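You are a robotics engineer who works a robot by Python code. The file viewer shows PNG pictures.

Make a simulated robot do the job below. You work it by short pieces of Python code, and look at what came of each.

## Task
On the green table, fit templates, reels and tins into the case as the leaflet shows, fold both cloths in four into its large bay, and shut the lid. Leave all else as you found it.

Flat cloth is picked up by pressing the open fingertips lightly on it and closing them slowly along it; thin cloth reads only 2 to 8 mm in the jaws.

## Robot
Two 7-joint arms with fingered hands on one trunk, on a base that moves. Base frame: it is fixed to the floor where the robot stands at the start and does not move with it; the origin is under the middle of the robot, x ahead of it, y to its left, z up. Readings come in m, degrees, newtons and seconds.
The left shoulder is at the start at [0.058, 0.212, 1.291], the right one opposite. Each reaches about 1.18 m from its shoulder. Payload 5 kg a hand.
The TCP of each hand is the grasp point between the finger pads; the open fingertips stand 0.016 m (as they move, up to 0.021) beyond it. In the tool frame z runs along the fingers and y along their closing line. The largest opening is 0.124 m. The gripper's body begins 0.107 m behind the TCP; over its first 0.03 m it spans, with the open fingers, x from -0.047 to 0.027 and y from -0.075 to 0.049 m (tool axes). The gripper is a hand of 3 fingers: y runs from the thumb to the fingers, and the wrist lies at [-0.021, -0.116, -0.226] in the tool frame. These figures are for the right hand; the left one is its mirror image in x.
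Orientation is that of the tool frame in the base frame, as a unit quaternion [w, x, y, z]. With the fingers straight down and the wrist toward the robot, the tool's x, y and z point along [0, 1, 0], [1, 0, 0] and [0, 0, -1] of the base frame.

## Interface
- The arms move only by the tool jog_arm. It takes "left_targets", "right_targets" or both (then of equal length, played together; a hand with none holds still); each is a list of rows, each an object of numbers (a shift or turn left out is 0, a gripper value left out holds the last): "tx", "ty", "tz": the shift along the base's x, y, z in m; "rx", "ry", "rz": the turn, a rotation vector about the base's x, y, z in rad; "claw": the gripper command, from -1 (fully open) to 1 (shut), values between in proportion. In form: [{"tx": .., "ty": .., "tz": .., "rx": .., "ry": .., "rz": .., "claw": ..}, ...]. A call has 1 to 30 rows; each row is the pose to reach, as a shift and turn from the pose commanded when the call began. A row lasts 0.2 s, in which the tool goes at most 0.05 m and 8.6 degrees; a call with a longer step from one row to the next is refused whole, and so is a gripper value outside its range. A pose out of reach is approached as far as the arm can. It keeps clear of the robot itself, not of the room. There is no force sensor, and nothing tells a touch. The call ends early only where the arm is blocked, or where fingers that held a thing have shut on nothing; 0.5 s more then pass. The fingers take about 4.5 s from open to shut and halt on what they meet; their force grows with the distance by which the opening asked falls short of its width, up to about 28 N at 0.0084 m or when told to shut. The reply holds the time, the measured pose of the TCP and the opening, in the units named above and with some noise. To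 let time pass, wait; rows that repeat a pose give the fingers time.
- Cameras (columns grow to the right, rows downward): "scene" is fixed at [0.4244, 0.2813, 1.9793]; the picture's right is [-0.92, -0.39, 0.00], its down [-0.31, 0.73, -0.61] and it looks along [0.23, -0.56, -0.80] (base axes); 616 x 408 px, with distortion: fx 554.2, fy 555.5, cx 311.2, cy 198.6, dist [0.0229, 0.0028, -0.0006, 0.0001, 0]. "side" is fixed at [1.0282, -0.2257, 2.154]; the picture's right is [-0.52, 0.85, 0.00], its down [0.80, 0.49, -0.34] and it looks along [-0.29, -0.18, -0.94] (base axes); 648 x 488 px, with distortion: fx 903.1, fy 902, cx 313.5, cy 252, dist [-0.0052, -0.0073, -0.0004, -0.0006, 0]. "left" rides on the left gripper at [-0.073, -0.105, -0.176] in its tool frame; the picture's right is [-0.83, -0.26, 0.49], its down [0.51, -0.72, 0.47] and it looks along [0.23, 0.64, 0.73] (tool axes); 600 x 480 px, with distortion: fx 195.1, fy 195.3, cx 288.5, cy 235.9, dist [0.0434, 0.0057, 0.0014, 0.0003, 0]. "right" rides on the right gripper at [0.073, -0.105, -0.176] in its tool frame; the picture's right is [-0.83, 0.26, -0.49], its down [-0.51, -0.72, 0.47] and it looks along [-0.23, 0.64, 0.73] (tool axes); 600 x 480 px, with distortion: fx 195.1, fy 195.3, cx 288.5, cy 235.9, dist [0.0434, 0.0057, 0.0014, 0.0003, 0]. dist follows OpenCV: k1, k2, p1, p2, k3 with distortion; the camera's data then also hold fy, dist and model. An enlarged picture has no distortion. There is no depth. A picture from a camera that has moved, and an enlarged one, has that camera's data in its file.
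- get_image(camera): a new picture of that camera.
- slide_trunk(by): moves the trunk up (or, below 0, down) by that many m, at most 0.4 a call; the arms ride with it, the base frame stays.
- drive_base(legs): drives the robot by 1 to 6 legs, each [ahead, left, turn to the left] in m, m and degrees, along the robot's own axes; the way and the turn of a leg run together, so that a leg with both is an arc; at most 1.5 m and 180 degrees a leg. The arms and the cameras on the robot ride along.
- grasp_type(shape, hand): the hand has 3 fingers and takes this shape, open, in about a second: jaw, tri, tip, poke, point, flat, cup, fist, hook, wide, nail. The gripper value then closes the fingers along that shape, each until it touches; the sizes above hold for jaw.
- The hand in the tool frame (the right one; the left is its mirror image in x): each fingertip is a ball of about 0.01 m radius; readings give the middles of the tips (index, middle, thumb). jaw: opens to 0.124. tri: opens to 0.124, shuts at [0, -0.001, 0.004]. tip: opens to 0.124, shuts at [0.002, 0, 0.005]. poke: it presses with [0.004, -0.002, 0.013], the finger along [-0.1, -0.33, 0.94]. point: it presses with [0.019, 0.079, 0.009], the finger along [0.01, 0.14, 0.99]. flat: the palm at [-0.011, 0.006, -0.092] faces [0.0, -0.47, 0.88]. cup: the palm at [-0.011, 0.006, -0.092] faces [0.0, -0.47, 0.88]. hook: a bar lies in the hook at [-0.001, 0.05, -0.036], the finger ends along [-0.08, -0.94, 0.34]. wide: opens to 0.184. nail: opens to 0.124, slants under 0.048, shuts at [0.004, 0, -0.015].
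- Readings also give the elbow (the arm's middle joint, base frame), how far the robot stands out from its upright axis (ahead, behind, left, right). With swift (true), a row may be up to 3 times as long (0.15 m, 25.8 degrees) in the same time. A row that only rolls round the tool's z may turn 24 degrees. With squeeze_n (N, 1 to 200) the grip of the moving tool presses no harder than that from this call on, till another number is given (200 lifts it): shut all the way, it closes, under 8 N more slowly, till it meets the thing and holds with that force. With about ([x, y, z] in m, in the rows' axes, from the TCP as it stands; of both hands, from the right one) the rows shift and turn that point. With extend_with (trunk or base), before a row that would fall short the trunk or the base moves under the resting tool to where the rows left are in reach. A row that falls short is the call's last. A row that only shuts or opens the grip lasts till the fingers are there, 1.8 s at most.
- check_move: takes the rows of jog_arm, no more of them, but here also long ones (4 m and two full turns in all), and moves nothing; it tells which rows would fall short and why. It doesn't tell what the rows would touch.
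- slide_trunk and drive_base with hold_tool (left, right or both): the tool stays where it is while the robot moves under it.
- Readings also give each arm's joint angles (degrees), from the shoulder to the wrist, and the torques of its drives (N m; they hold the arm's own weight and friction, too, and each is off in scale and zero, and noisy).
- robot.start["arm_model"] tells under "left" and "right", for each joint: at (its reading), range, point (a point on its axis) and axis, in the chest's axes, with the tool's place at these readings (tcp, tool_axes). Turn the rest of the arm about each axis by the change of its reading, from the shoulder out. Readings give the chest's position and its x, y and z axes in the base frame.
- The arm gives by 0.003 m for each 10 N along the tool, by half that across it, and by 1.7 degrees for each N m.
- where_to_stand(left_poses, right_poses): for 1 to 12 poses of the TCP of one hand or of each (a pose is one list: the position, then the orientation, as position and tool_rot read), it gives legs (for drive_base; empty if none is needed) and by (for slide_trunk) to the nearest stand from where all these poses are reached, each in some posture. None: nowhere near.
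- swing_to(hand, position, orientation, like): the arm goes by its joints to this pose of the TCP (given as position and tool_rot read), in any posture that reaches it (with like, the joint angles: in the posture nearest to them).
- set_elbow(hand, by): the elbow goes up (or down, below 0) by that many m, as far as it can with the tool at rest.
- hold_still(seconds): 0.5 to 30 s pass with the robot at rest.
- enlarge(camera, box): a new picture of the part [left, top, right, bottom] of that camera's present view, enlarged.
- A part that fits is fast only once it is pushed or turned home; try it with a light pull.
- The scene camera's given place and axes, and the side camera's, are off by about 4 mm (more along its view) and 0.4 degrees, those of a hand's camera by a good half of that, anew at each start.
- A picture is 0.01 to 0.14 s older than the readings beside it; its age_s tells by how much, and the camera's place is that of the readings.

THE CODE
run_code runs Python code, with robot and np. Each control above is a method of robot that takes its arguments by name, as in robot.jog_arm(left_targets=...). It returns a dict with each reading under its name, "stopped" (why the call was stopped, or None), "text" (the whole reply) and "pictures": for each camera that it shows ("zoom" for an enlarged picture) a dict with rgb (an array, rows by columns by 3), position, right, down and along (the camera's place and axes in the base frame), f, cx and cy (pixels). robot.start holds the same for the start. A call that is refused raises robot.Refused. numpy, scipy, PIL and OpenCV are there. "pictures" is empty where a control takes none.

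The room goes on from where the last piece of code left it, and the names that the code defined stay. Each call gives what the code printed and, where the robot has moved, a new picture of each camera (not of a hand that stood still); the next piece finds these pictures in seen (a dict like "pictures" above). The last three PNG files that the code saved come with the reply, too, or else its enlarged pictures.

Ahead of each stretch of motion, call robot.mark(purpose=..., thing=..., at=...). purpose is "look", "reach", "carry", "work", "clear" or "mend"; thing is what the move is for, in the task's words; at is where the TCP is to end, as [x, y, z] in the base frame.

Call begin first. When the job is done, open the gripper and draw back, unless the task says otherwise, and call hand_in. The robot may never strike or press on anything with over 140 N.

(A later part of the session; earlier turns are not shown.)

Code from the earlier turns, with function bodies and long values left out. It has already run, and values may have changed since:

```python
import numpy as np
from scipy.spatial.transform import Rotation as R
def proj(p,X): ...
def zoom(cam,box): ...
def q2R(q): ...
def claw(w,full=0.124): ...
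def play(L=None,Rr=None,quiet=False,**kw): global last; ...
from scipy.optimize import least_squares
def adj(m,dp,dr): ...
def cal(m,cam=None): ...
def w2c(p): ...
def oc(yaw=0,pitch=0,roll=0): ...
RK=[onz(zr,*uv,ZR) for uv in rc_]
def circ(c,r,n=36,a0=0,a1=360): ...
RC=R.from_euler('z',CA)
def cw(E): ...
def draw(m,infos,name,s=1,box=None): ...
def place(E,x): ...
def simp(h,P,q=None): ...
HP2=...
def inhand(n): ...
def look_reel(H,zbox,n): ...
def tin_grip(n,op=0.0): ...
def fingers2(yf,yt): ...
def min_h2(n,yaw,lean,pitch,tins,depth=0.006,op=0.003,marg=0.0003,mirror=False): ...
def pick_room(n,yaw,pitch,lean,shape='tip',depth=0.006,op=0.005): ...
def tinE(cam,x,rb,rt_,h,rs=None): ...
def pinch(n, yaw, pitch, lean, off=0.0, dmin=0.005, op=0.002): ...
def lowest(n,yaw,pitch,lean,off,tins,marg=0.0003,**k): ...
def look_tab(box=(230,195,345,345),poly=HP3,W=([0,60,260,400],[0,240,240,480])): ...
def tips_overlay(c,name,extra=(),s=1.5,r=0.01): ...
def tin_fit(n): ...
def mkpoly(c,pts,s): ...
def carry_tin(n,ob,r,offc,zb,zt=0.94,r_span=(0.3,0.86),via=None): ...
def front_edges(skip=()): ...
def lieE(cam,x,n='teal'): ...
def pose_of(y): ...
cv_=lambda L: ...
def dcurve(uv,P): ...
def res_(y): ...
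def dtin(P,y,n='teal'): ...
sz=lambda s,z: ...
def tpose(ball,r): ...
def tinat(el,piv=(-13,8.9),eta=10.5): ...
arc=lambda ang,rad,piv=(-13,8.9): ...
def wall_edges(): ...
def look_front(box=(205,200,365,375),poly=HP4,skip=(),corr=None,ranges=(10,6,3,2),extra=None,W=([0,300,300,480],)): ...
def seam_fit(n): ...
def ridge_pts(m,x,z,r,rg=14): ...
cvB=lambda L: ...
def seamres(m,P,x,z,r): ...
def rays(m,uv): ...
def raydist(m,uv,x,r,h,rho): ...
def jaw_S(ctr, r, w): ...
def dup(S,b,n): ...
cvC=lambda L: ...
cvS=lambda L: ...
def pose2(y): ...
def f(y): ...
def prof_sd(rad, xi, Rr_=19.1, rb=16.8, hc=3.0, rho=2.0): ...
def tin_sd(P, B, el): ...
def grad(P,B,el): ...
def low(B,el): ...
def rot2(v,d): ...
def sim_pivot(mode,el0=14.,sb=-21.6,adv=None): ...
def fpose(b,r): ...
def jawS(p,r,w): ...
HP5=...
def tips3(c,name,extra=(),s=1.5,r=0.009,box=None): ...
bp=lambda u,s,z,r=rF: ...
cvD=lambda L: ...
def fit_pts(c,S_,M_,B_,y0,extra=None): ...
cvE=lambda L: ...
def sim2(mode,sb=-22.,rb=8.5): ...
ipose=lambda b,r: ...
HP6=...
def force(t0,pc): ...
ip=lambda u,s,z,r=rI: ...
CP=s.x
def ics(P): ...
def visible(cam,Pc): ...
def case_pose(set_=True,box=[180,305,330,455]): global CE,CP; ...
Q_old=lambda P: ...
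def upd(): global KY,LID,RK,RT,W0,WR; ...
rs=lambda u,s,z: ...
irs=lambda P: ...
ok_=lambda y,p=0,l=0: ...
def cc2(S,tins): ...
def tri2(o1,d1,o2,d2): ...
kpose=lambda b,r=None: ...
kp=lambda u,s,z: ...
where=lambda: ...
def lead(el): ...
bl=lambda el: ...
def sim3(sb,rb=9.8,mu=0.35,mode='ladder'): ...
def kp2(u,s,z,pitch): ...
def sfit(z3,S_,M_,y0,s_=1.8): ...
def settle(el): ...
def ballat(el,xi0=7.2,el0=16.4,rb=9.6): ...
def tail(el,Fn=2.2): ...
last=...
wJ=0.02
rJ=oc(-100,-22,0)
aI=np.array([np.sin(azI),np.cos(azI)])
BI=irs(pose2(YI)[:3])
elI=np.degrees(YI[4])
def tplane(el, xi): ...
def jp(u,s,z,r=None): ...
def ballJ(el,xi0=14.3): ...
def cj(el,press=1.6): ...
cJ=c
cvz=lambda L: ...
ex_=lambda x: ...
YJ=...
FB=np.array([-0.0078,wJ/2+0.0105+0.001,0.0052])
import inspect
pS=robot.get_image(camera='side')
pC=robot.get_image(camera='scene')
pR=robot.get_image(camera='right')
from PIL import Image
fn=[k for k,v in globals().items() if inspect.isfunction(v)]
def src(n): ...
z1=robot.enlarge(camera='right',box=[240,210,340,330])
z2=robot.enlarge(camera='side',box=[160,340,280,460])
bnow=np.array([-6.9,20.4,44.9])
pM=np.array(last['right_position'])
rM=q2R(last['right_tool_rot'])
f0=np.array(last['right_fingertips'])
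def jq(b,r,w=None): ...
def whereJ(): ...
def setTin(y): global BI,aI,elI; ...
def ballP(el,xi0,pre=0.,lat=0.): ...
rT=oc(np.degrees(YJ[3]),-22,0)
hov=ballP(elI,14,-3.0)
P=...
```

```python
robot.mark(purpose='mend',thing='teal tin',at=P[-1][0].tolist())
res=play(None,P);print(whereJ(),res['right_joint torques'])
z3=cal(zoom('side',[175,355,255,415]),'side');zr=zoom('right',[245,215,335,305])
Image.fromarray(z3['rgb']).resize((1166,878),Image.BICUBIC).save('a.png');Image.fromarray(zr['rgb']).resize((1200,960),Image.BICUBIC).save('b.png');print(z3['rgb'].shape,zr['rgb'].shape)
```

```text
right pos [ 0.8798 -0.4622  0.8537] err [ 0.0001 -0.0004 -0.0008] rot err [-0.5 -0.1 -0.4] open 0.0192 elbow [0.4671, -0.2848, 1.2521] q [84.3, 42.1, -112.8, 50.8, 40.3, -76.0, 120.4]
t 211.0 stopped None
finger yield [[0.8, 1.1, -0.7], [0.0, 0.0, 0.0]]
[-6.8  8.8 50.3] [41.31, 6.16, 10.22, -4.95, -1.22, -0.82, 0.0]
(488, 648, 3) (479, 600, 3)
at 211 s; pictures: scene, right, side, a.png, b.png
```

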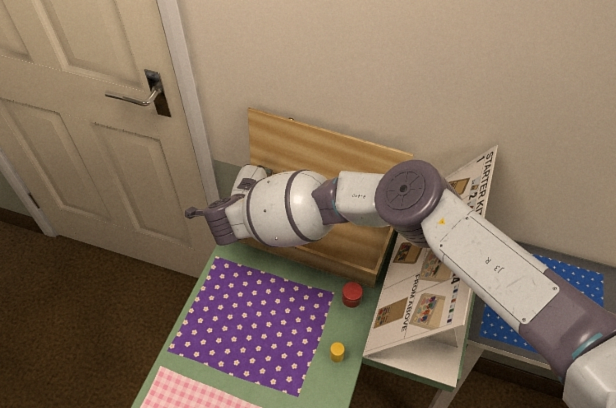

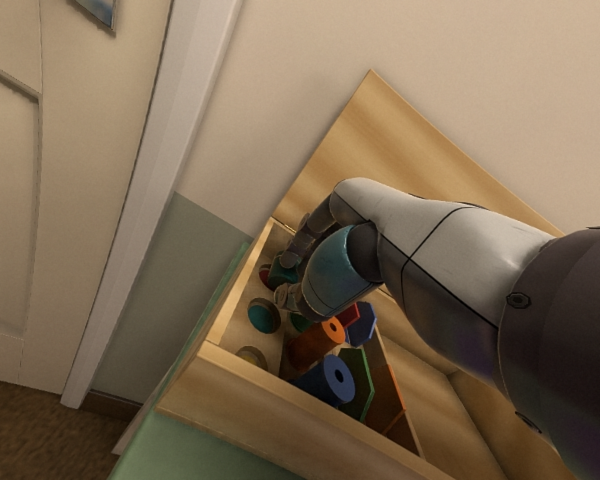

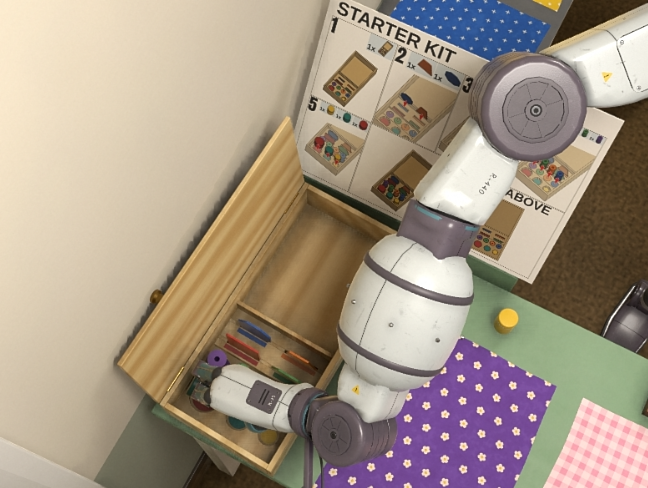

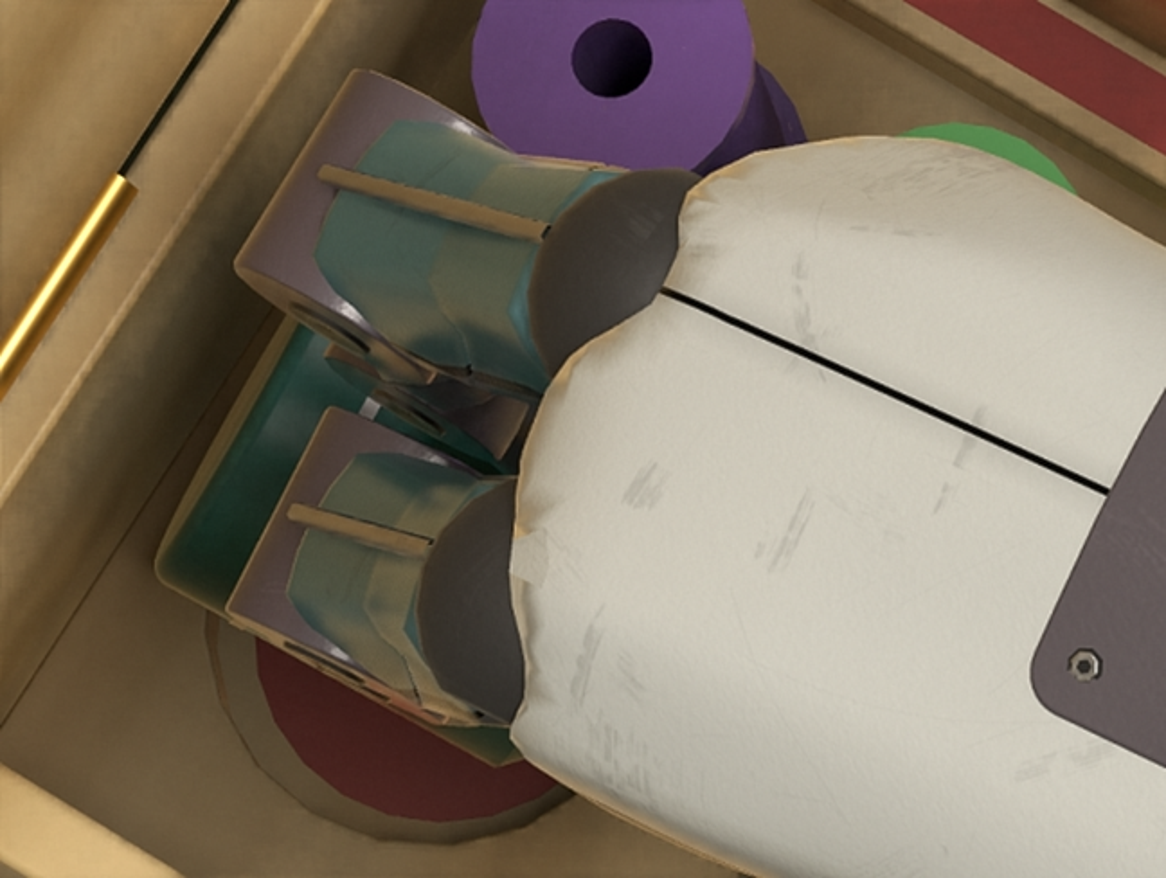

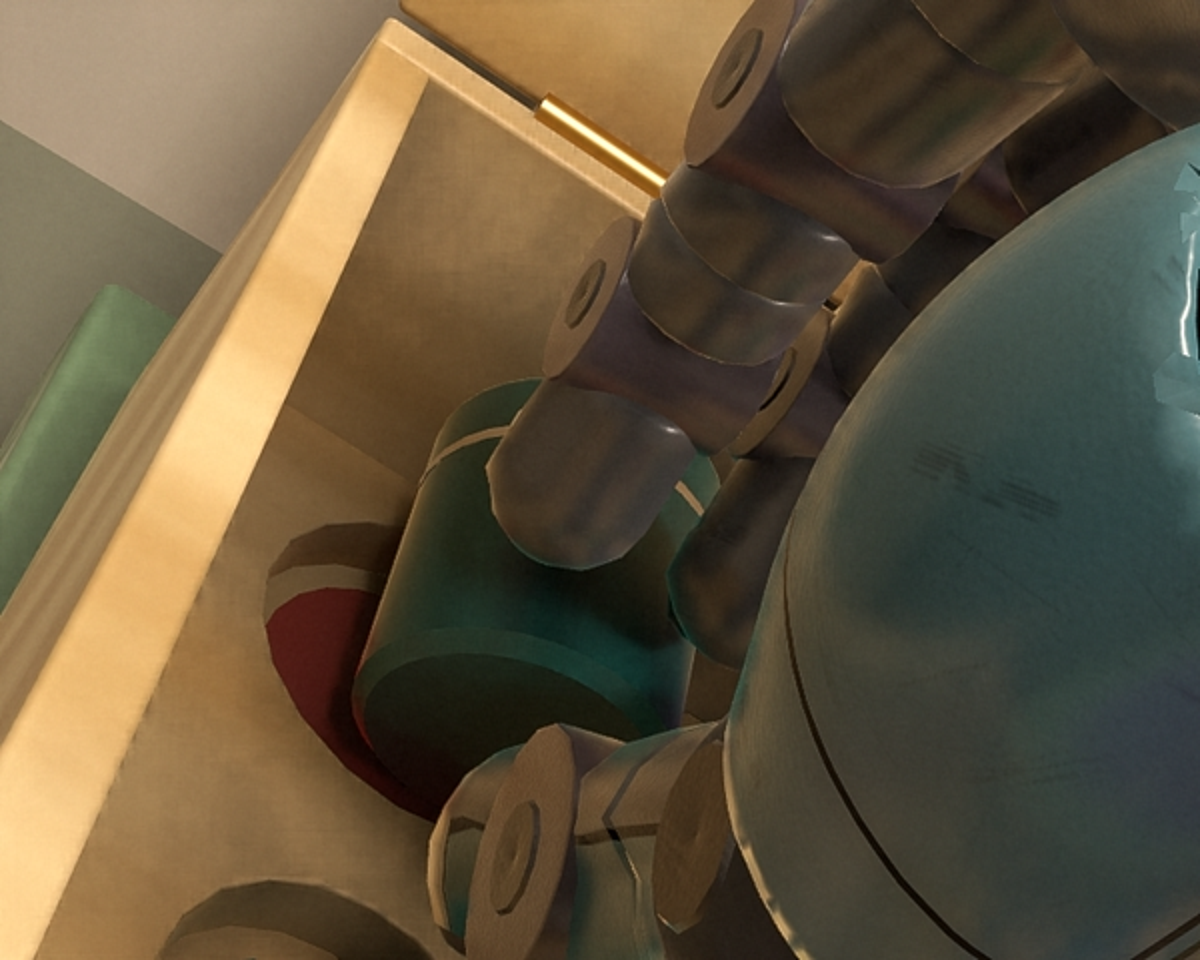

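```python
print(last['right_fingertips'])
print(HP2,HP5,HP6)
cJ2=look_front(box=(195,200,365,395),poly=HP6,corr=cJ['corr'],W=())
draw(cJ2,[cJ2['inf'][:2]] if False else [],'t.png',s=1.0) if False else None
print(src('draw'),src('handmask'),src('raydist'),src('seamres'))
```

```text
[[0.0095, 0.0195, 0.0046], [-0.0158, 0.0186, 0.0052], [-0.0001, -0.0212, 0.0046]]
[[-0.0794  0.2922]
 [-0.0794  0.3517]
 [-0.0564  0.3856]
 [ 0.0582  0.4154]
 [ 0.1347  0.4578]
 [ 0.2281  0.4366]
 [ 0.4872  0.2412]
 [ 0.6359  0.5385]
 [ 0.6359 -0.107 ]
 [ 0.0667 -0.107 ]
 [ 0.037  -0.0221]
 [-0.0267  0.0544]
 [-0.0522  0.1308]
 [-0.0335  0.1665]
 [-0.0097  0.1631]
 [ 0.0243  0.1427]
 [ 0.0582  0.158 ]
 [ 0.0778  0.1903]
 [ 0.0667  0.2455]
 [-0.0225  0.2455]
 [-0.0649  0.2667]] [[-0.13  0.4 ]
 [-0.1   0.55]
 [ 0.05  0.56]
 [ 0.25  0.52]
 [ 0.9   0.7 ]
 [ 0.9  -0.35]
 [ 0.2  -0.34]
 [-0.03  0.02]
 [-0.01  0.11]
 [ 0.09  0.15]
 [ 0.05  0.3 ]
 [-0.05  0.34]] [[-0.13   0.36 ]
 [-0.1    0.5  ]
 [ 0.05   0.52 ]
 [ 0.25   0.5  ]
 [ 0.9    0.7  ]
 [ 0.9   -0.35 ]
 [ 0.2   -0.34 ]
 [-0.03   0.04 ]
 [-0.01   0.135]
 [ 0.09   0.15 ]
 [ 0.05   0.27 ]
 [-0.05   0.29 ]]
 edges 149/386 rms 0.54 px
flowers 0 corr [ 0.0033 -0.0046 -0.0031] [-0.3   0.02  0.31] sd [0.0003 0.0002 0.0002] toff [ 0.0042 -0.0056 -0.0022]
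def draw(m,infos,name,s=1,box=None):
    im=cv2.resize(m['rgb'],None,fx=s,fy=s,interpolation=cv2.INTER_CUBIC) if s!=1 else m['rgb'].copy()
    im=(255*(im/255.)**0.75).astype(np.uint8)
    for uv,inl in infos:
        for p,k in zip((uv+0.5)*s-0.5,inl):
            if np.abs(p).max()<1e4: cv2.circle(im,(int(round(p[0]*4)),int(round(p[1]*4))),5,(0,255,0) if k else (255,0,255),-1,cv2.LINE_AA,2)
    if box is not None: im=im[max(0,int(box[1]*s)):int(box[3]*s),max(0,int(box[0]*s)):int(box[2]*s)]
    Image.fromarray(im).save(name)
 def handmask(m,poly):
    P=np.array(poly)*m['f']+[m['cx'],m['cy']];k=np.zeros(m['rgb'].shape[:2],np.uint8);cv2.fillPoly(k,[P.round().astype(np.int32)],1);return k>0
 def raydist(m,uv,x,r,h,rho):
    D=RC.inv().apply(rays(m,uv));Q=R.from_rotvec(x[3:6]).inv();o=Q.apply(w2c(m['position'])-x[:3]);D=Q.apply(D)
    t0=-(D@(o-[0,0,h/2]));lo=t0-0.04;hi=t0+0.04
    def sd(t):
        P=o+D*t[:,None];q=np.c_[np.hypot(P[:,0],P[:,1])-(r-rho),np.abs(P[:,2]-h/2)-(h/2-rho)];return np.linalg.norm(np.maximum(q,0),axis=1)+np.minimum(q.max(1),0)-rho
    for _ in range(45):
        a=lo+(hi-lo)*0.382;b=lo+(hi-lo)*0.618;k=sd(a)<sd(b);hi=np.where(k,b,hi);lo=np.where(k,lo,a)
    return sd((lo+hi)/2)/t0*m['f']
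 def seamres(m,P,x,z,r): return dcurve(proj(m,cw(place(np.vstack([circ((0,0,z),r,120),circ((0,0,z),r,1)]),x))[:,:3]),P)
at 211 s; pictures: 708_zoom.png, 709_zoom.png, 710_zoom.png
```

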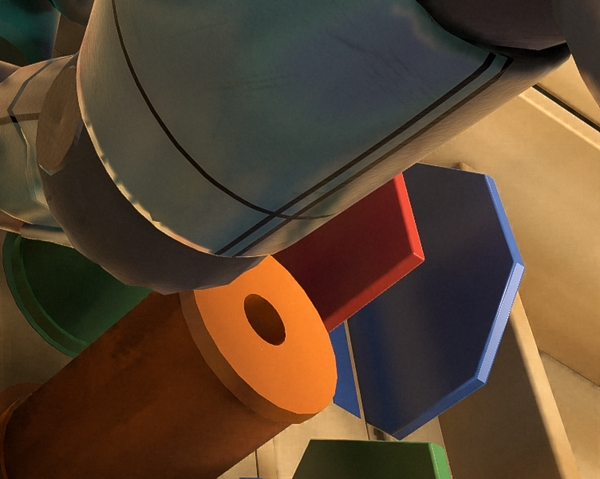

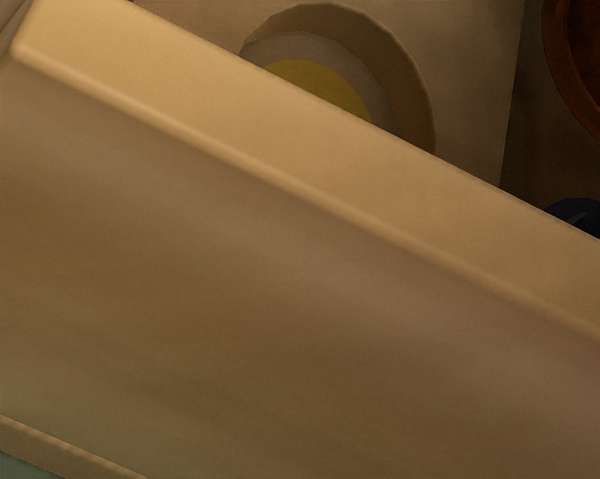

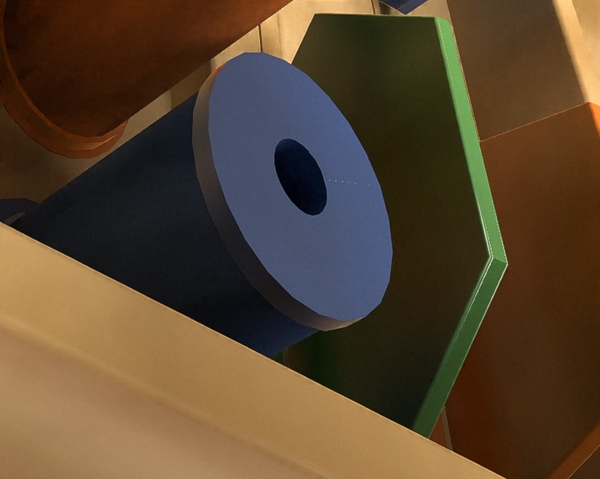

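```python
def two_fit(zr,corr,Sr,Mr,Br,z3,Ss,Ms,y0,sr=2.0,ss=1.8,floor=True):
    c=adj(zr,*corr);cr=lambda L:(np.array(L,float)+0.5)/sr-0.5;cs_=lambda L:(np.array(L,float)+0.5)/ss-0.5
    def f(y):
        x=pose2(y);r=[]
        if Sr: r.append(raydist(c,cr(Sr),x,0.0191,0.042,0.002))
        if Mr: r.append(seamres(c,cr(Mr),x,0.0319,0.0194))
        if Br: r.append(seamres(c,cr(Br),x,0,0.0168))
        if Ss: r.append(raydist(z3,cs_(Ss),x,0.0191,0.042,0.002))
        if Ms: r.append(seamres(z3,cs_(Ms),x,0.0319,0.0194))
        if floor: r.append([low(irs(x[:3])[1:],np.degrees(y[4]))/0.5])
        return np.concatenate(r)
    s=least_squares(f,y0,x_scale=np.r_[[0.001]*3,0.02,0.02],diff_step=1e-5);y=s.x;x=pose2(y)
    print('centre',irs(y[:3]).round(1),'base',irs(x[:3]).round(1),'az,el',np.degrees(y[3:5]).round(1),'rms',s.fun.std().round(2))
    for nm,z,r_ in(('base',0,0.0168),('chamfer',0.003,0.0191),('lid',0.041,0.0185)):
        B=irs(place(circ((0,0,z),r_,72),x)[:,:3]);print(nm,'lowest',B[B[:,2].argmin()].round(1),'highest',B[B[:,2].argmax()].round(1))
    return y
YK=two_fit(zr,cJ2['corr'],[(415,497),(392,565),(368,635),(445,425),(480,393),(520,380),(693,660),(683,715)],[(440,458),(470,437),(500,430),(682,488),(698,508)],[(380,680),(420,657),(470,653),(540,665),(600,695),(635,730),(367,725)],z3,[(270,345),(215,455),(175,535),(200,602),(420,728),(480,758)],[(370,405)],YJ)
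def ballfit(c,P,s_=2.0):
    D=rays(c,(np.array(P,float)+0.5)/s_-0.5);D/=np.linalg.norm(D,axis=1)[:,None];n=np.linalg.lstsq(D,np.ones(len(D)),rcond=None)[0];ca=1/np.linalg.norm(n);return n*ca,np.arccos(ca)
c=adj(zr,*cJ2['corr']);pt,rt=cJ2['tool'];T=pt+rt.apply(np.array(last['right_fingertips']))
for i,Pp in enumerate(([(488,470),(497,520),(530,553),(585,568),(630,552)],[(670,575),(674,615),(700,648),(735,665),(685,535)])):
    d,a=ballfit(c,Pp);t=(T[i]-c['position'])@d;p=c['position']+d*t;print('ball',irs(w2c(p)).round(1),'r',round(t*np.sin(a)*1e3,1),'tool',rt.inv().apply(p-pt).round(4),'told',irs(w2c(T[i])).round(1))
    q=R.from_rotvec(pose2(YK)[3:]).inv().apply(w2c(p)-pose2(YK)[:3])*1e3;print('  in tin: rad',np.hypot(*q[:2]).round(1),'xi',q[2].round(1))
```

```text
centre [-6.3 -4.  23. ] base [-7.6 16.3 17.7] az,el [-89.   14.5] rms 0.94
base lowest [-7.7 12.1  1.5] highest [-7.6 20.6 34. ]
chamfer lowest [-7.5  8.6 -0. ] highest [-7.4 18.2 37. ]
lid lowest [ -5.1 -27.9  10.1] highest [ -5.  -18.6  45.9]
ball [ 5.4 12.5 51.2] r 9.9 tool [0.0059 0.0203 0.0027] told [ 9.1 12.8 49.1]
  in tin: rad 33.8 xi 12.9
ball [-18.1  11.1  50.3] r 8.9 tool [-0.0177  0.0197  0.0035] told [-16.2  11.6  48.2]
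  in tin: rad 32.2 xi 12.5
at 211 s; pictures: none, as the robot has not moved
```

```python
setTin(YK);elI=15.0
t0=np.array(last['right_joint torques']);f0=np.array(last['right_fingertips'])
XI=15.0
P=[jq(ballP(elI,XI,-0.5),rT),jq(ballP(elI,XI,1.6),rT)]
robot.mark(purpose='mend',thing='teal tin',at=P[-1][0].tolist())
res=play(None,P);print(ballP(elI,XI,0),whereJ());force(t0,np.array(res['right_position'])+rT.apply(FB))
def views():
    z3=cal(zoom('side',[175,355,255,415]),'side');zr=zoom('right',[245,215,335,305])
    Image.fromarray(z3['rgb']).resize((1166,878),Image.BICUBIC).save('a.png');Image.fromarray((255*(zr['rgb']/255.)**0.7).astype(np.uint8)).resize((1200,958),Image.BICUBIC).save('b.png');return z3,zr
z3,zr=views()
```

```text
right pos [ 0.8796 -0.4617  0.852 ] err [-0.0002  0.0006  0.0018] rot err [-0.7 -0.2 -0.3] open 0.0192 elbow [0.4682, -0.2828, 1.249] q [83.9, 41.7, -112.6, 50.2, 40.1, -75.9, 120.5]
t 211.8 stopped None
finger yield [[0.0, 0.0, 0.0], [-0.4, 1.0, -0.4]]
[-7.1348  8.8761 47.7316] [-7.6  9.3 48.6]
force on hand (u,v,z) [ 1.2 -1.4  4.8] res [ 0.7  0.3 -1.8  0.5 -0.   0.   0.1]
at 212 s; pictures: scene, side, a.png, b.png
```

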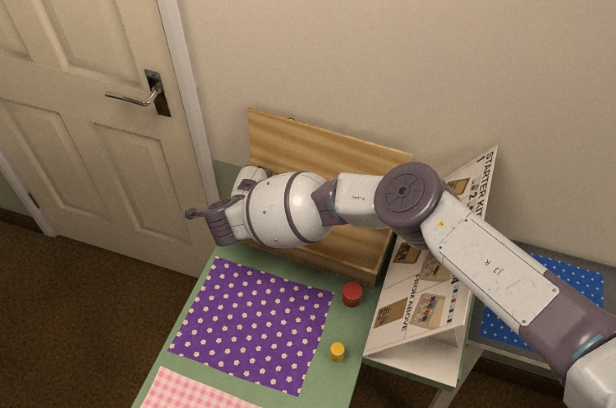

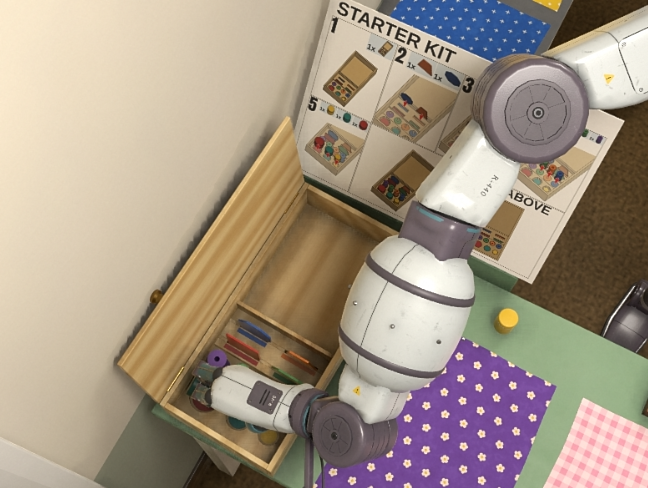

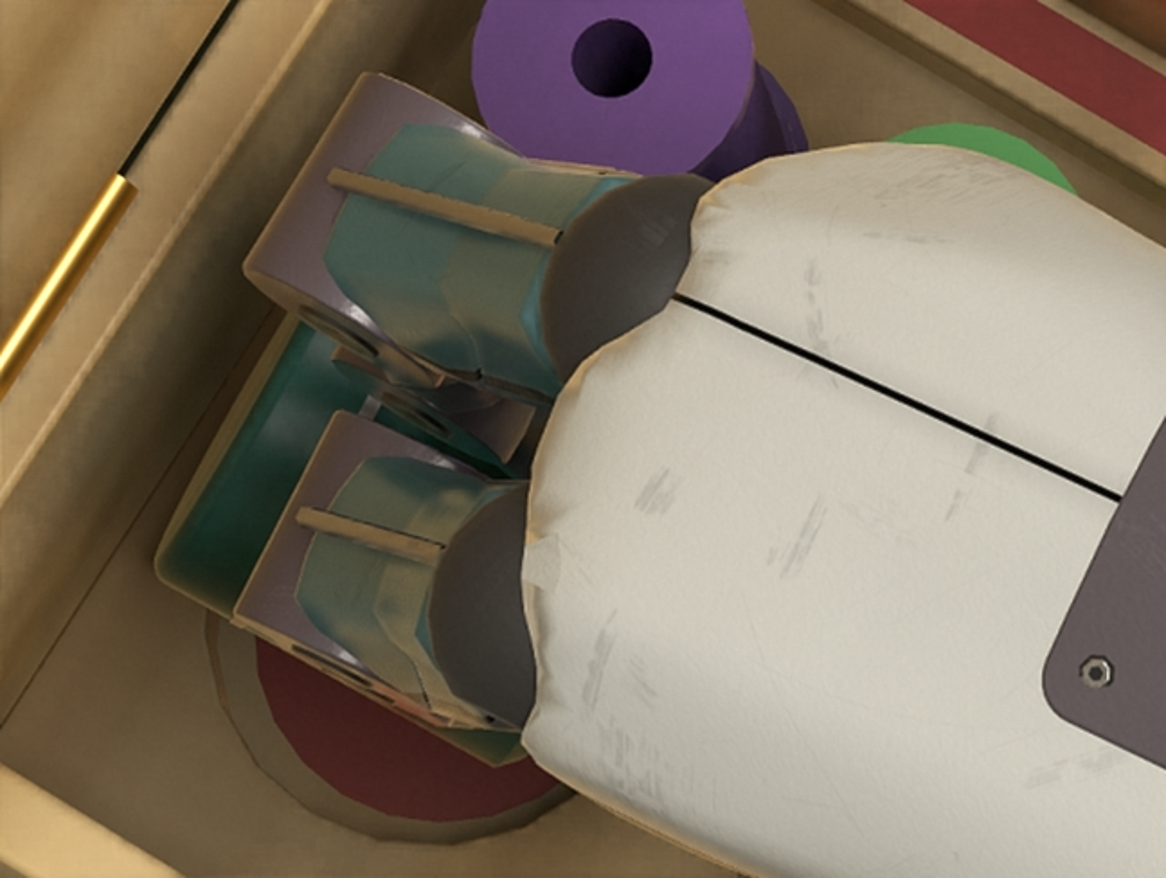

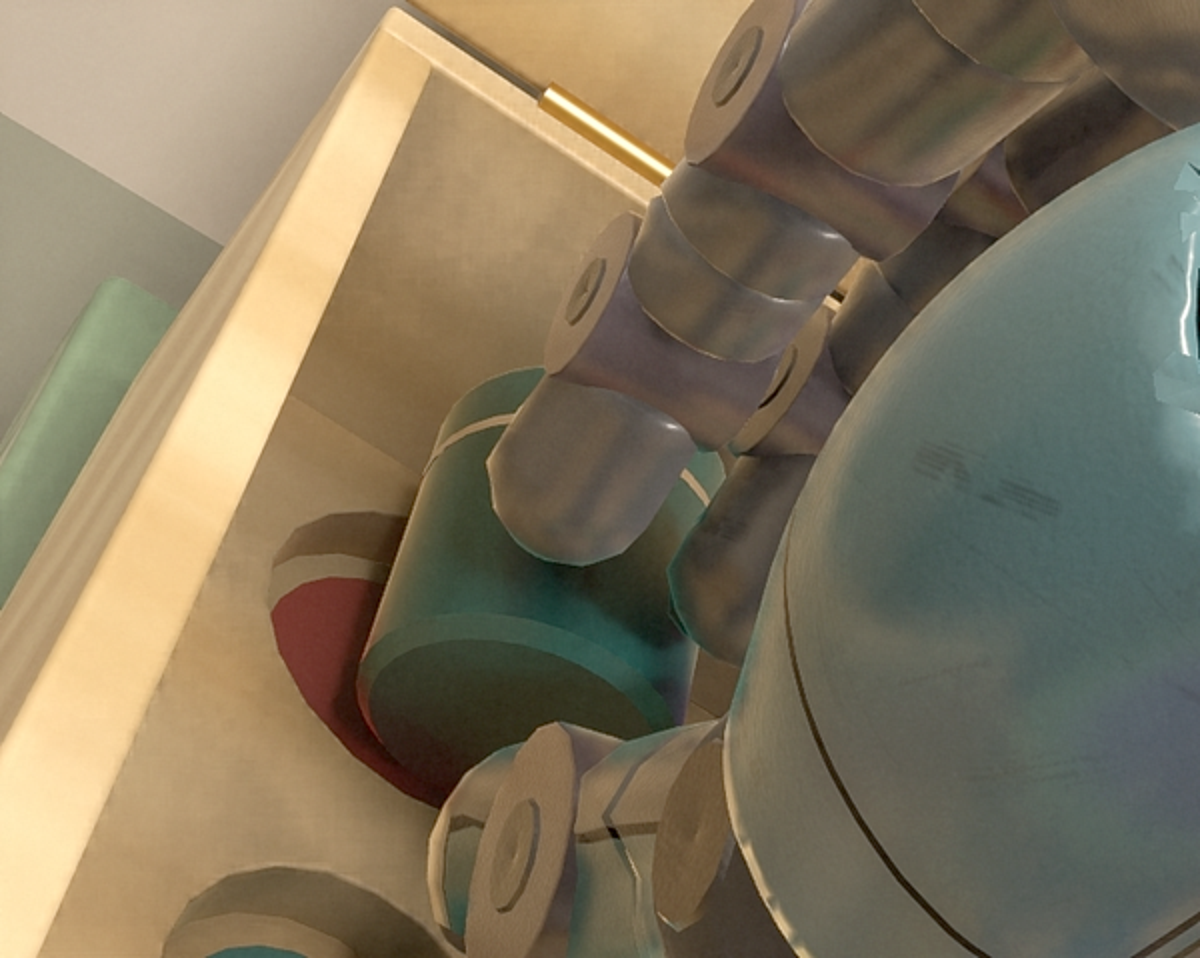

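```python
t1=np.array(last['right_joint torques']);PRE=3.6
P=[jq(ballP(e,XI,PRE),rT) for e in(elI,elI+1,19,23,27,30)]
robot.mark(purpose='mend',thing='teal tin',at=P[-1][0].tolist())
res=play(None,P);print(ballP(30,XI,0),whereJ());force(t1,np.array(res['right_position'])+rT.apply(FB))
z3,zr=views()
```

```text
right pos [ 0.8794 -0.452   0.85  ] err [0.0004 0.0007 0.0023] rot err [-0.9 -0.2 -0.3] open 0.0196 elbow [0.4691, -0.282, 1.249] q [83.8, 41.6, -112.4, 51.3, 39.8, -76.8, 121.2]
t 213.5 stopped None
finger yield [[-1.0, 0.0, -0.4], [-0.6, 0.9, -0.7]]
[-7.8053 19.0869 47.2277] [-8.3 19.1 46.9]
force on hand (u,v,z) [-0.   2.2  1.3] res [-0.2  0.5  1.1  0.1 -0.   0.  -0. ]
at 214 s; pictures: scene, right, side, a.png, b.png
```

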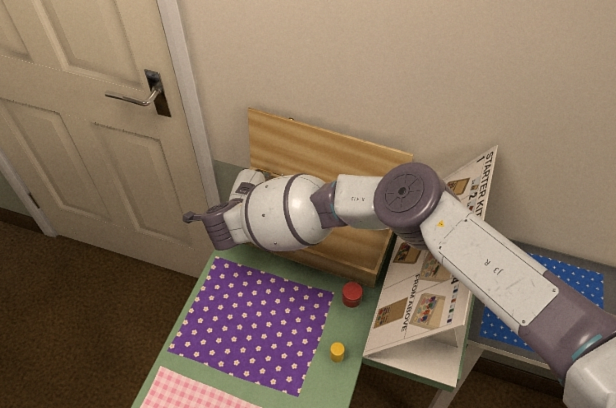

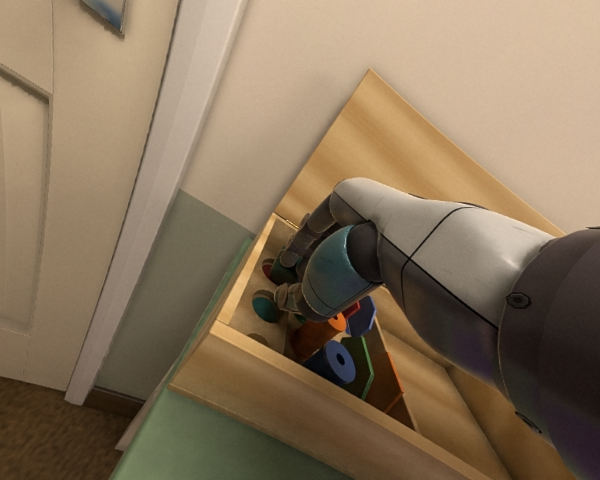

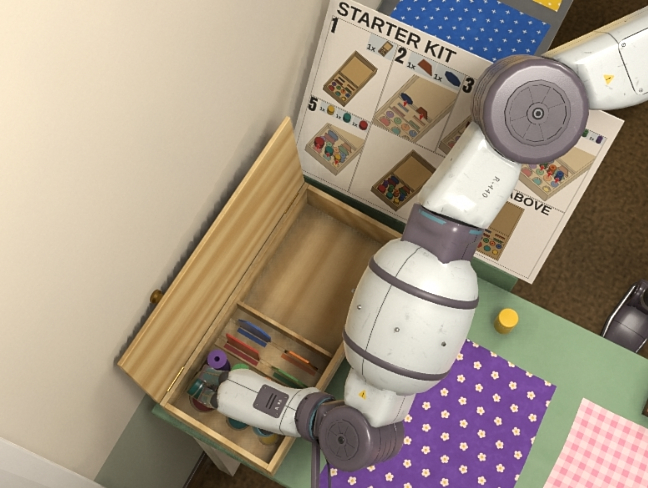

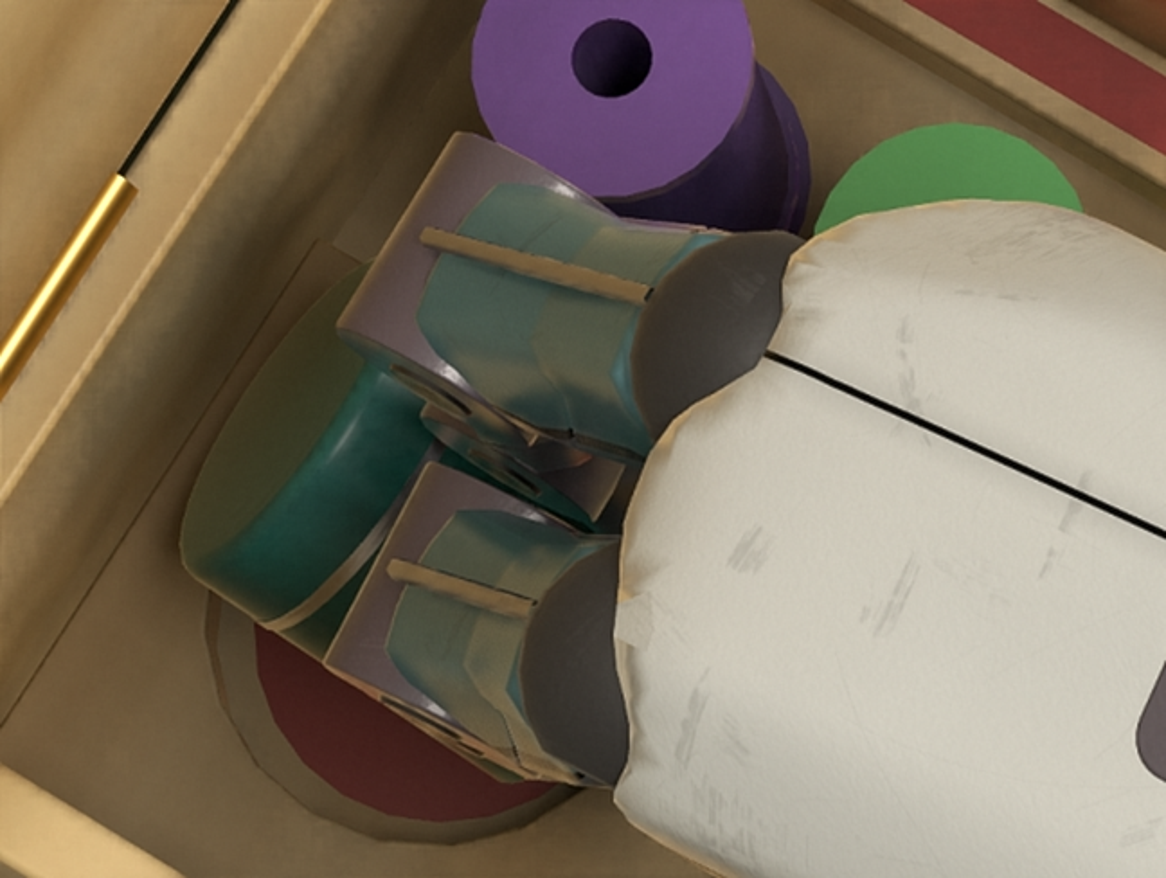

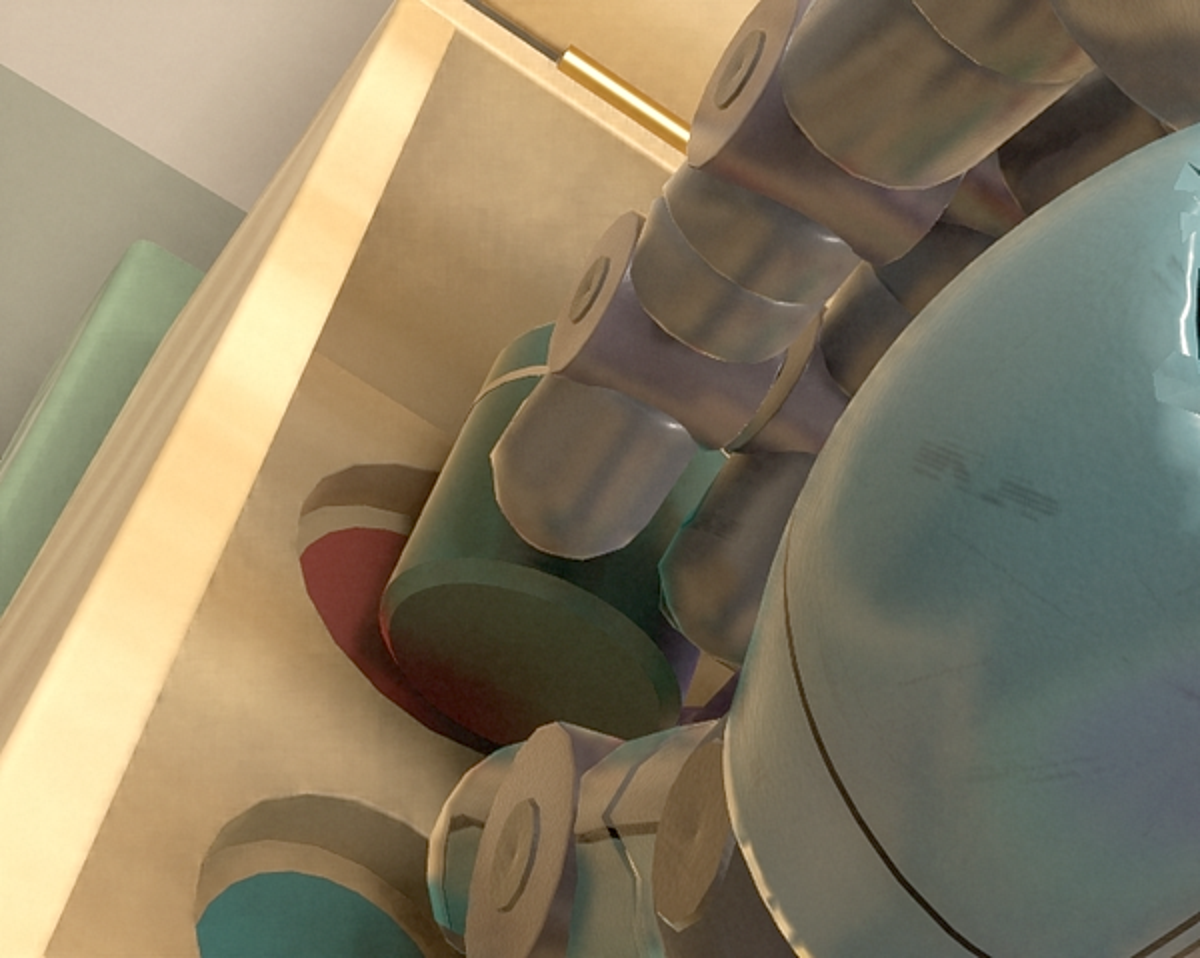

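```python
import io,contextlib
def quiet_front(**k):
    c=look_front(box=(205,200,335,385),poly=HP6,corr=cJ2['corr'],W=(),**k);return c
cK=quiet_front()
y0=YK.copy();y0[4]=np.radians(28)
Y2=two_fit(zr,cK['corr'],[(465,420),(432,490),(400,560),(490,372),(520,338),(545,325)],[(480,396),(510,376),(540,369)],[(393,620),(420,592),(470,582),(530,592),(600,628),(650,675),(668,720),(400,665)],z3,[(340,277),(280,335),(225,425),(190,500),(180,545),(215,598),(310,658),(500,778)],[(290,620),(335,582),(375,540)],y0)
def ballsIn(zr,cc,y,PP):
    c=adj(zr,*cc['corr']);pt,rt=cc['tool'];T=pt+rt.apply(np.array(last['right_fingertips']))
    for i,Pp in enumerate(PP):
        d,a=ballfit(c,Pp);t=(T[i]-c['position'])@d;p=c['position']+d*t;print('ball',irs(w2c(p)).round(1),'r',round(t*np.sin(a)*1e3,1),'tool',rt.inv().apply(p-pt).round(4))
        q=R.from_rotvec(pose2(y)[3:]).inv().apply(w2c(p)-pose2(y)[:3])*1e3;print('  in tin: rad',np.hypot(*q[:2]).round(1),'xi',q[2].round(1))
ballsIn(zr,cK,Y2,([(491,460),(499,510),(532,546),(585,559),(628,545)],[(660,570),(666,612),(695,648),(735,667),(680,530)]))
```

```text
edges 141/376 rms 0.50 px
flowers 0 corr [ 0.0036 -0.0045 -0.0028] [-0.23  0.05  0.26] sd [0.0003 0.0002 0.0002] toff [ 0.0043 -0.0053 -0.0021]
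centre [-6.3 -0.1 27.9] base [-6.5 18.9 18.9] az,el [-92.2  25.4] rms 2.99
base lowest [-5.8 11.7  3.7] highest [-7.2 26.1 34. ]
chamfer lowest [-5.6  8.   2.9] highest [-7.2 24.4 37.4]
lid lowest [ -5.3 -26.1  19.7] highest [ -6.9 -10.2  53.1]
ball [ 5.8 22.5 48.6] r 9.6 tool [0.0064 0.0213 0.0022]
  in tin: rad 30.9 xi 9.6
ball [-17.4  21.2  46.7] r 9.1 tool [-0.0168  0.0202  0.0038]
  in tin: rad 28.3 xi 9.8
at 214 s; pictures: 722_zoom.png, 723_zoom.png, 724_zoom.png
```

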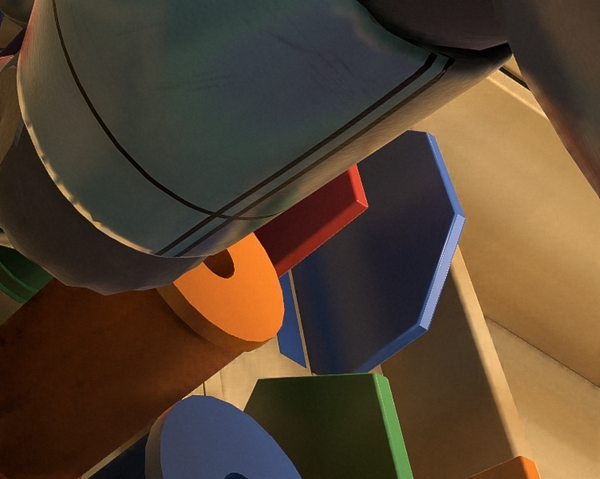

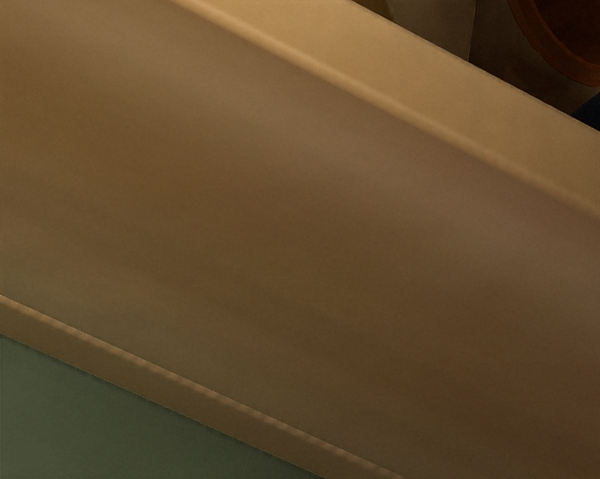

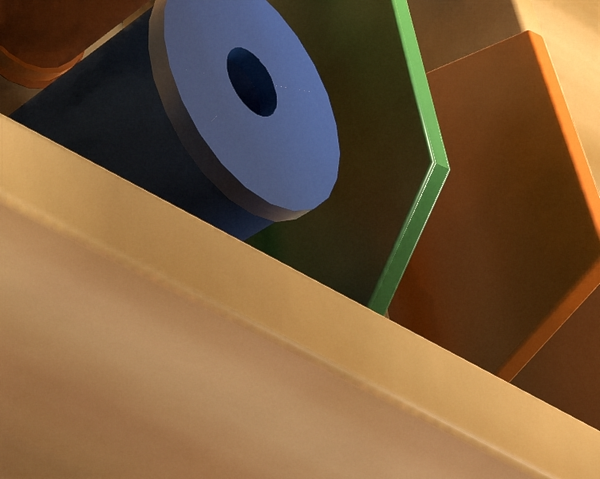

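```python
Sr=[(465,420),(432,490),(400,560),(490,372),(520,338),(545,325)];Mr=[(480,396),(510,376),(540,369)];Br=[(393,620),(420,592),(470,582),(530,592),(600,628),(650,675),(668,720),(400,665)]
Ss=[(340,277),(280,335),(225,425),(190,500),(180,545),(215,598),(310,658),(500,778)];Ms=[(290,620),(335,582),(375,540)]
Y3=two_fit(zr,cK['corr'],Sr,Mr,Br,z3,Ss,Ms,y0,floor=False)
Y4=two_fit(zr,cK['corr'],Sr,Mr,Br,z3,None,None,y0,floor=True)
Y5=two_fit(zr,cK['corr'],None,None,None,z3,Ss,Ms,y0,floor=True)
def over(y,zr,corr,z3):
    x=pose2(y);c=adj(zr,*corr)
    E=np.vstack([circ((0,0,z),r_,72) for z,r_ in((0,0.0168),(0.003,0.0191),(0.0319,0.0194),(0.040,0.0191),(0.042,0.0171))])
    X=cw(place(E,x))[:,:3]
    draw(c,[(proj(c,X),np.ones(len(X),bool))],'b.png',s=2.0);draw(z3,[(proj(z3,X),np.ones(len(X),bool))],'a.png',s=1.8)
over(Y3,zr,cK['corr'],z3)
```

```text
centre [-6.3  0.  28.2] base [-6.4 19.  19.1] az,el [-92.2  25.6] rms 2.82
base lowest [-5.7 11.7  4. ] highest [-7.1 26.2 34.2]
chamfer lowest [-5.6  8.   3.2] highest [-7.2 24.5 37.6]
lid lowest [ -5.3 -26.   20.1] highest [ -6.9 -10.   53.5]
centre [-6.8 -2.1 24.8] base [-6.6 17.6 17.6] az,el [-93.3  20.1] rms 1.01
base lowest [-7.1 11.8  1.8] highest [-6.  23.4 33.4]
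chamfer lowest [-7.2  8.2  0.7] highest [-6.  21.3 36.6]
lid lowest [ -7.6 -27.3  14.4] highest [ -6.4 -14.6  49.1]
centre [-6.7 -0.7 25.2] base [-7.2 17.9 15.6] az,el [-91.   27.3] rms 0.8
base lowest [-6.7 10.2  0.7] highest [-7.8 25.6 30.5]
chamfer lowest [-6.6  6.5  0. ] highest [-7.8 24.  33.9]
lid lowest [ -5.6 -27.   18. ] highest [ -6.7 -10.   50.8]
at 214 s; pictures: b.png, a.png
```

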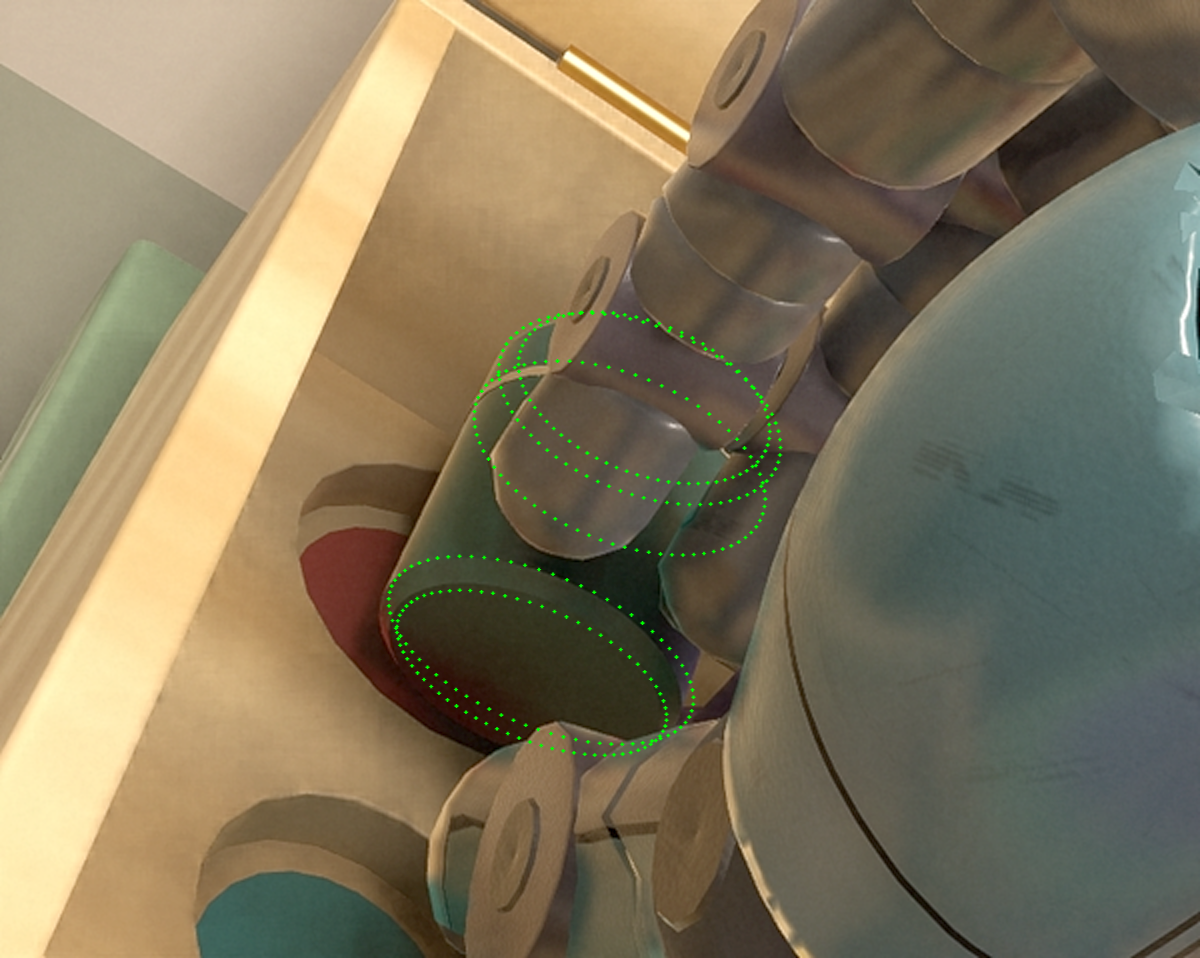

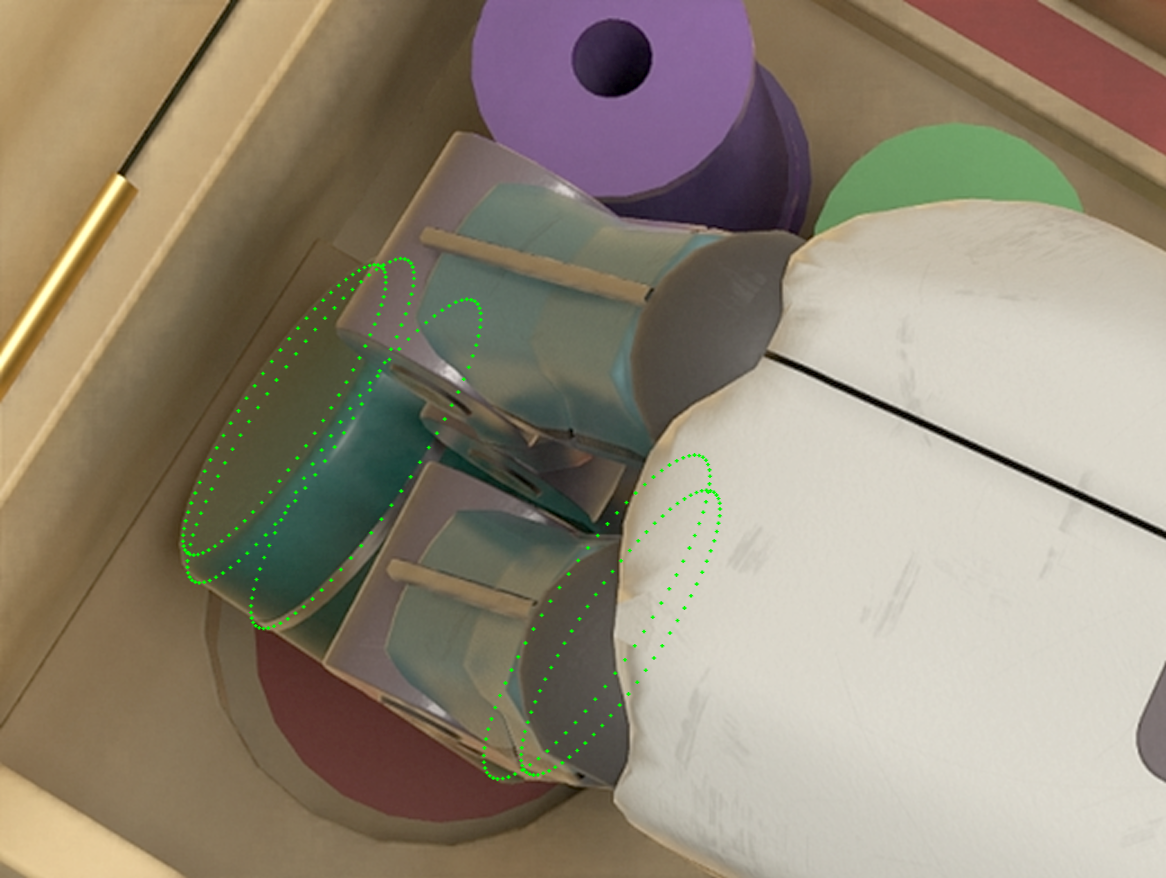

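```python
z3,zr=views()
```

```text
at 214 s; pictures: a.png, b.png
```

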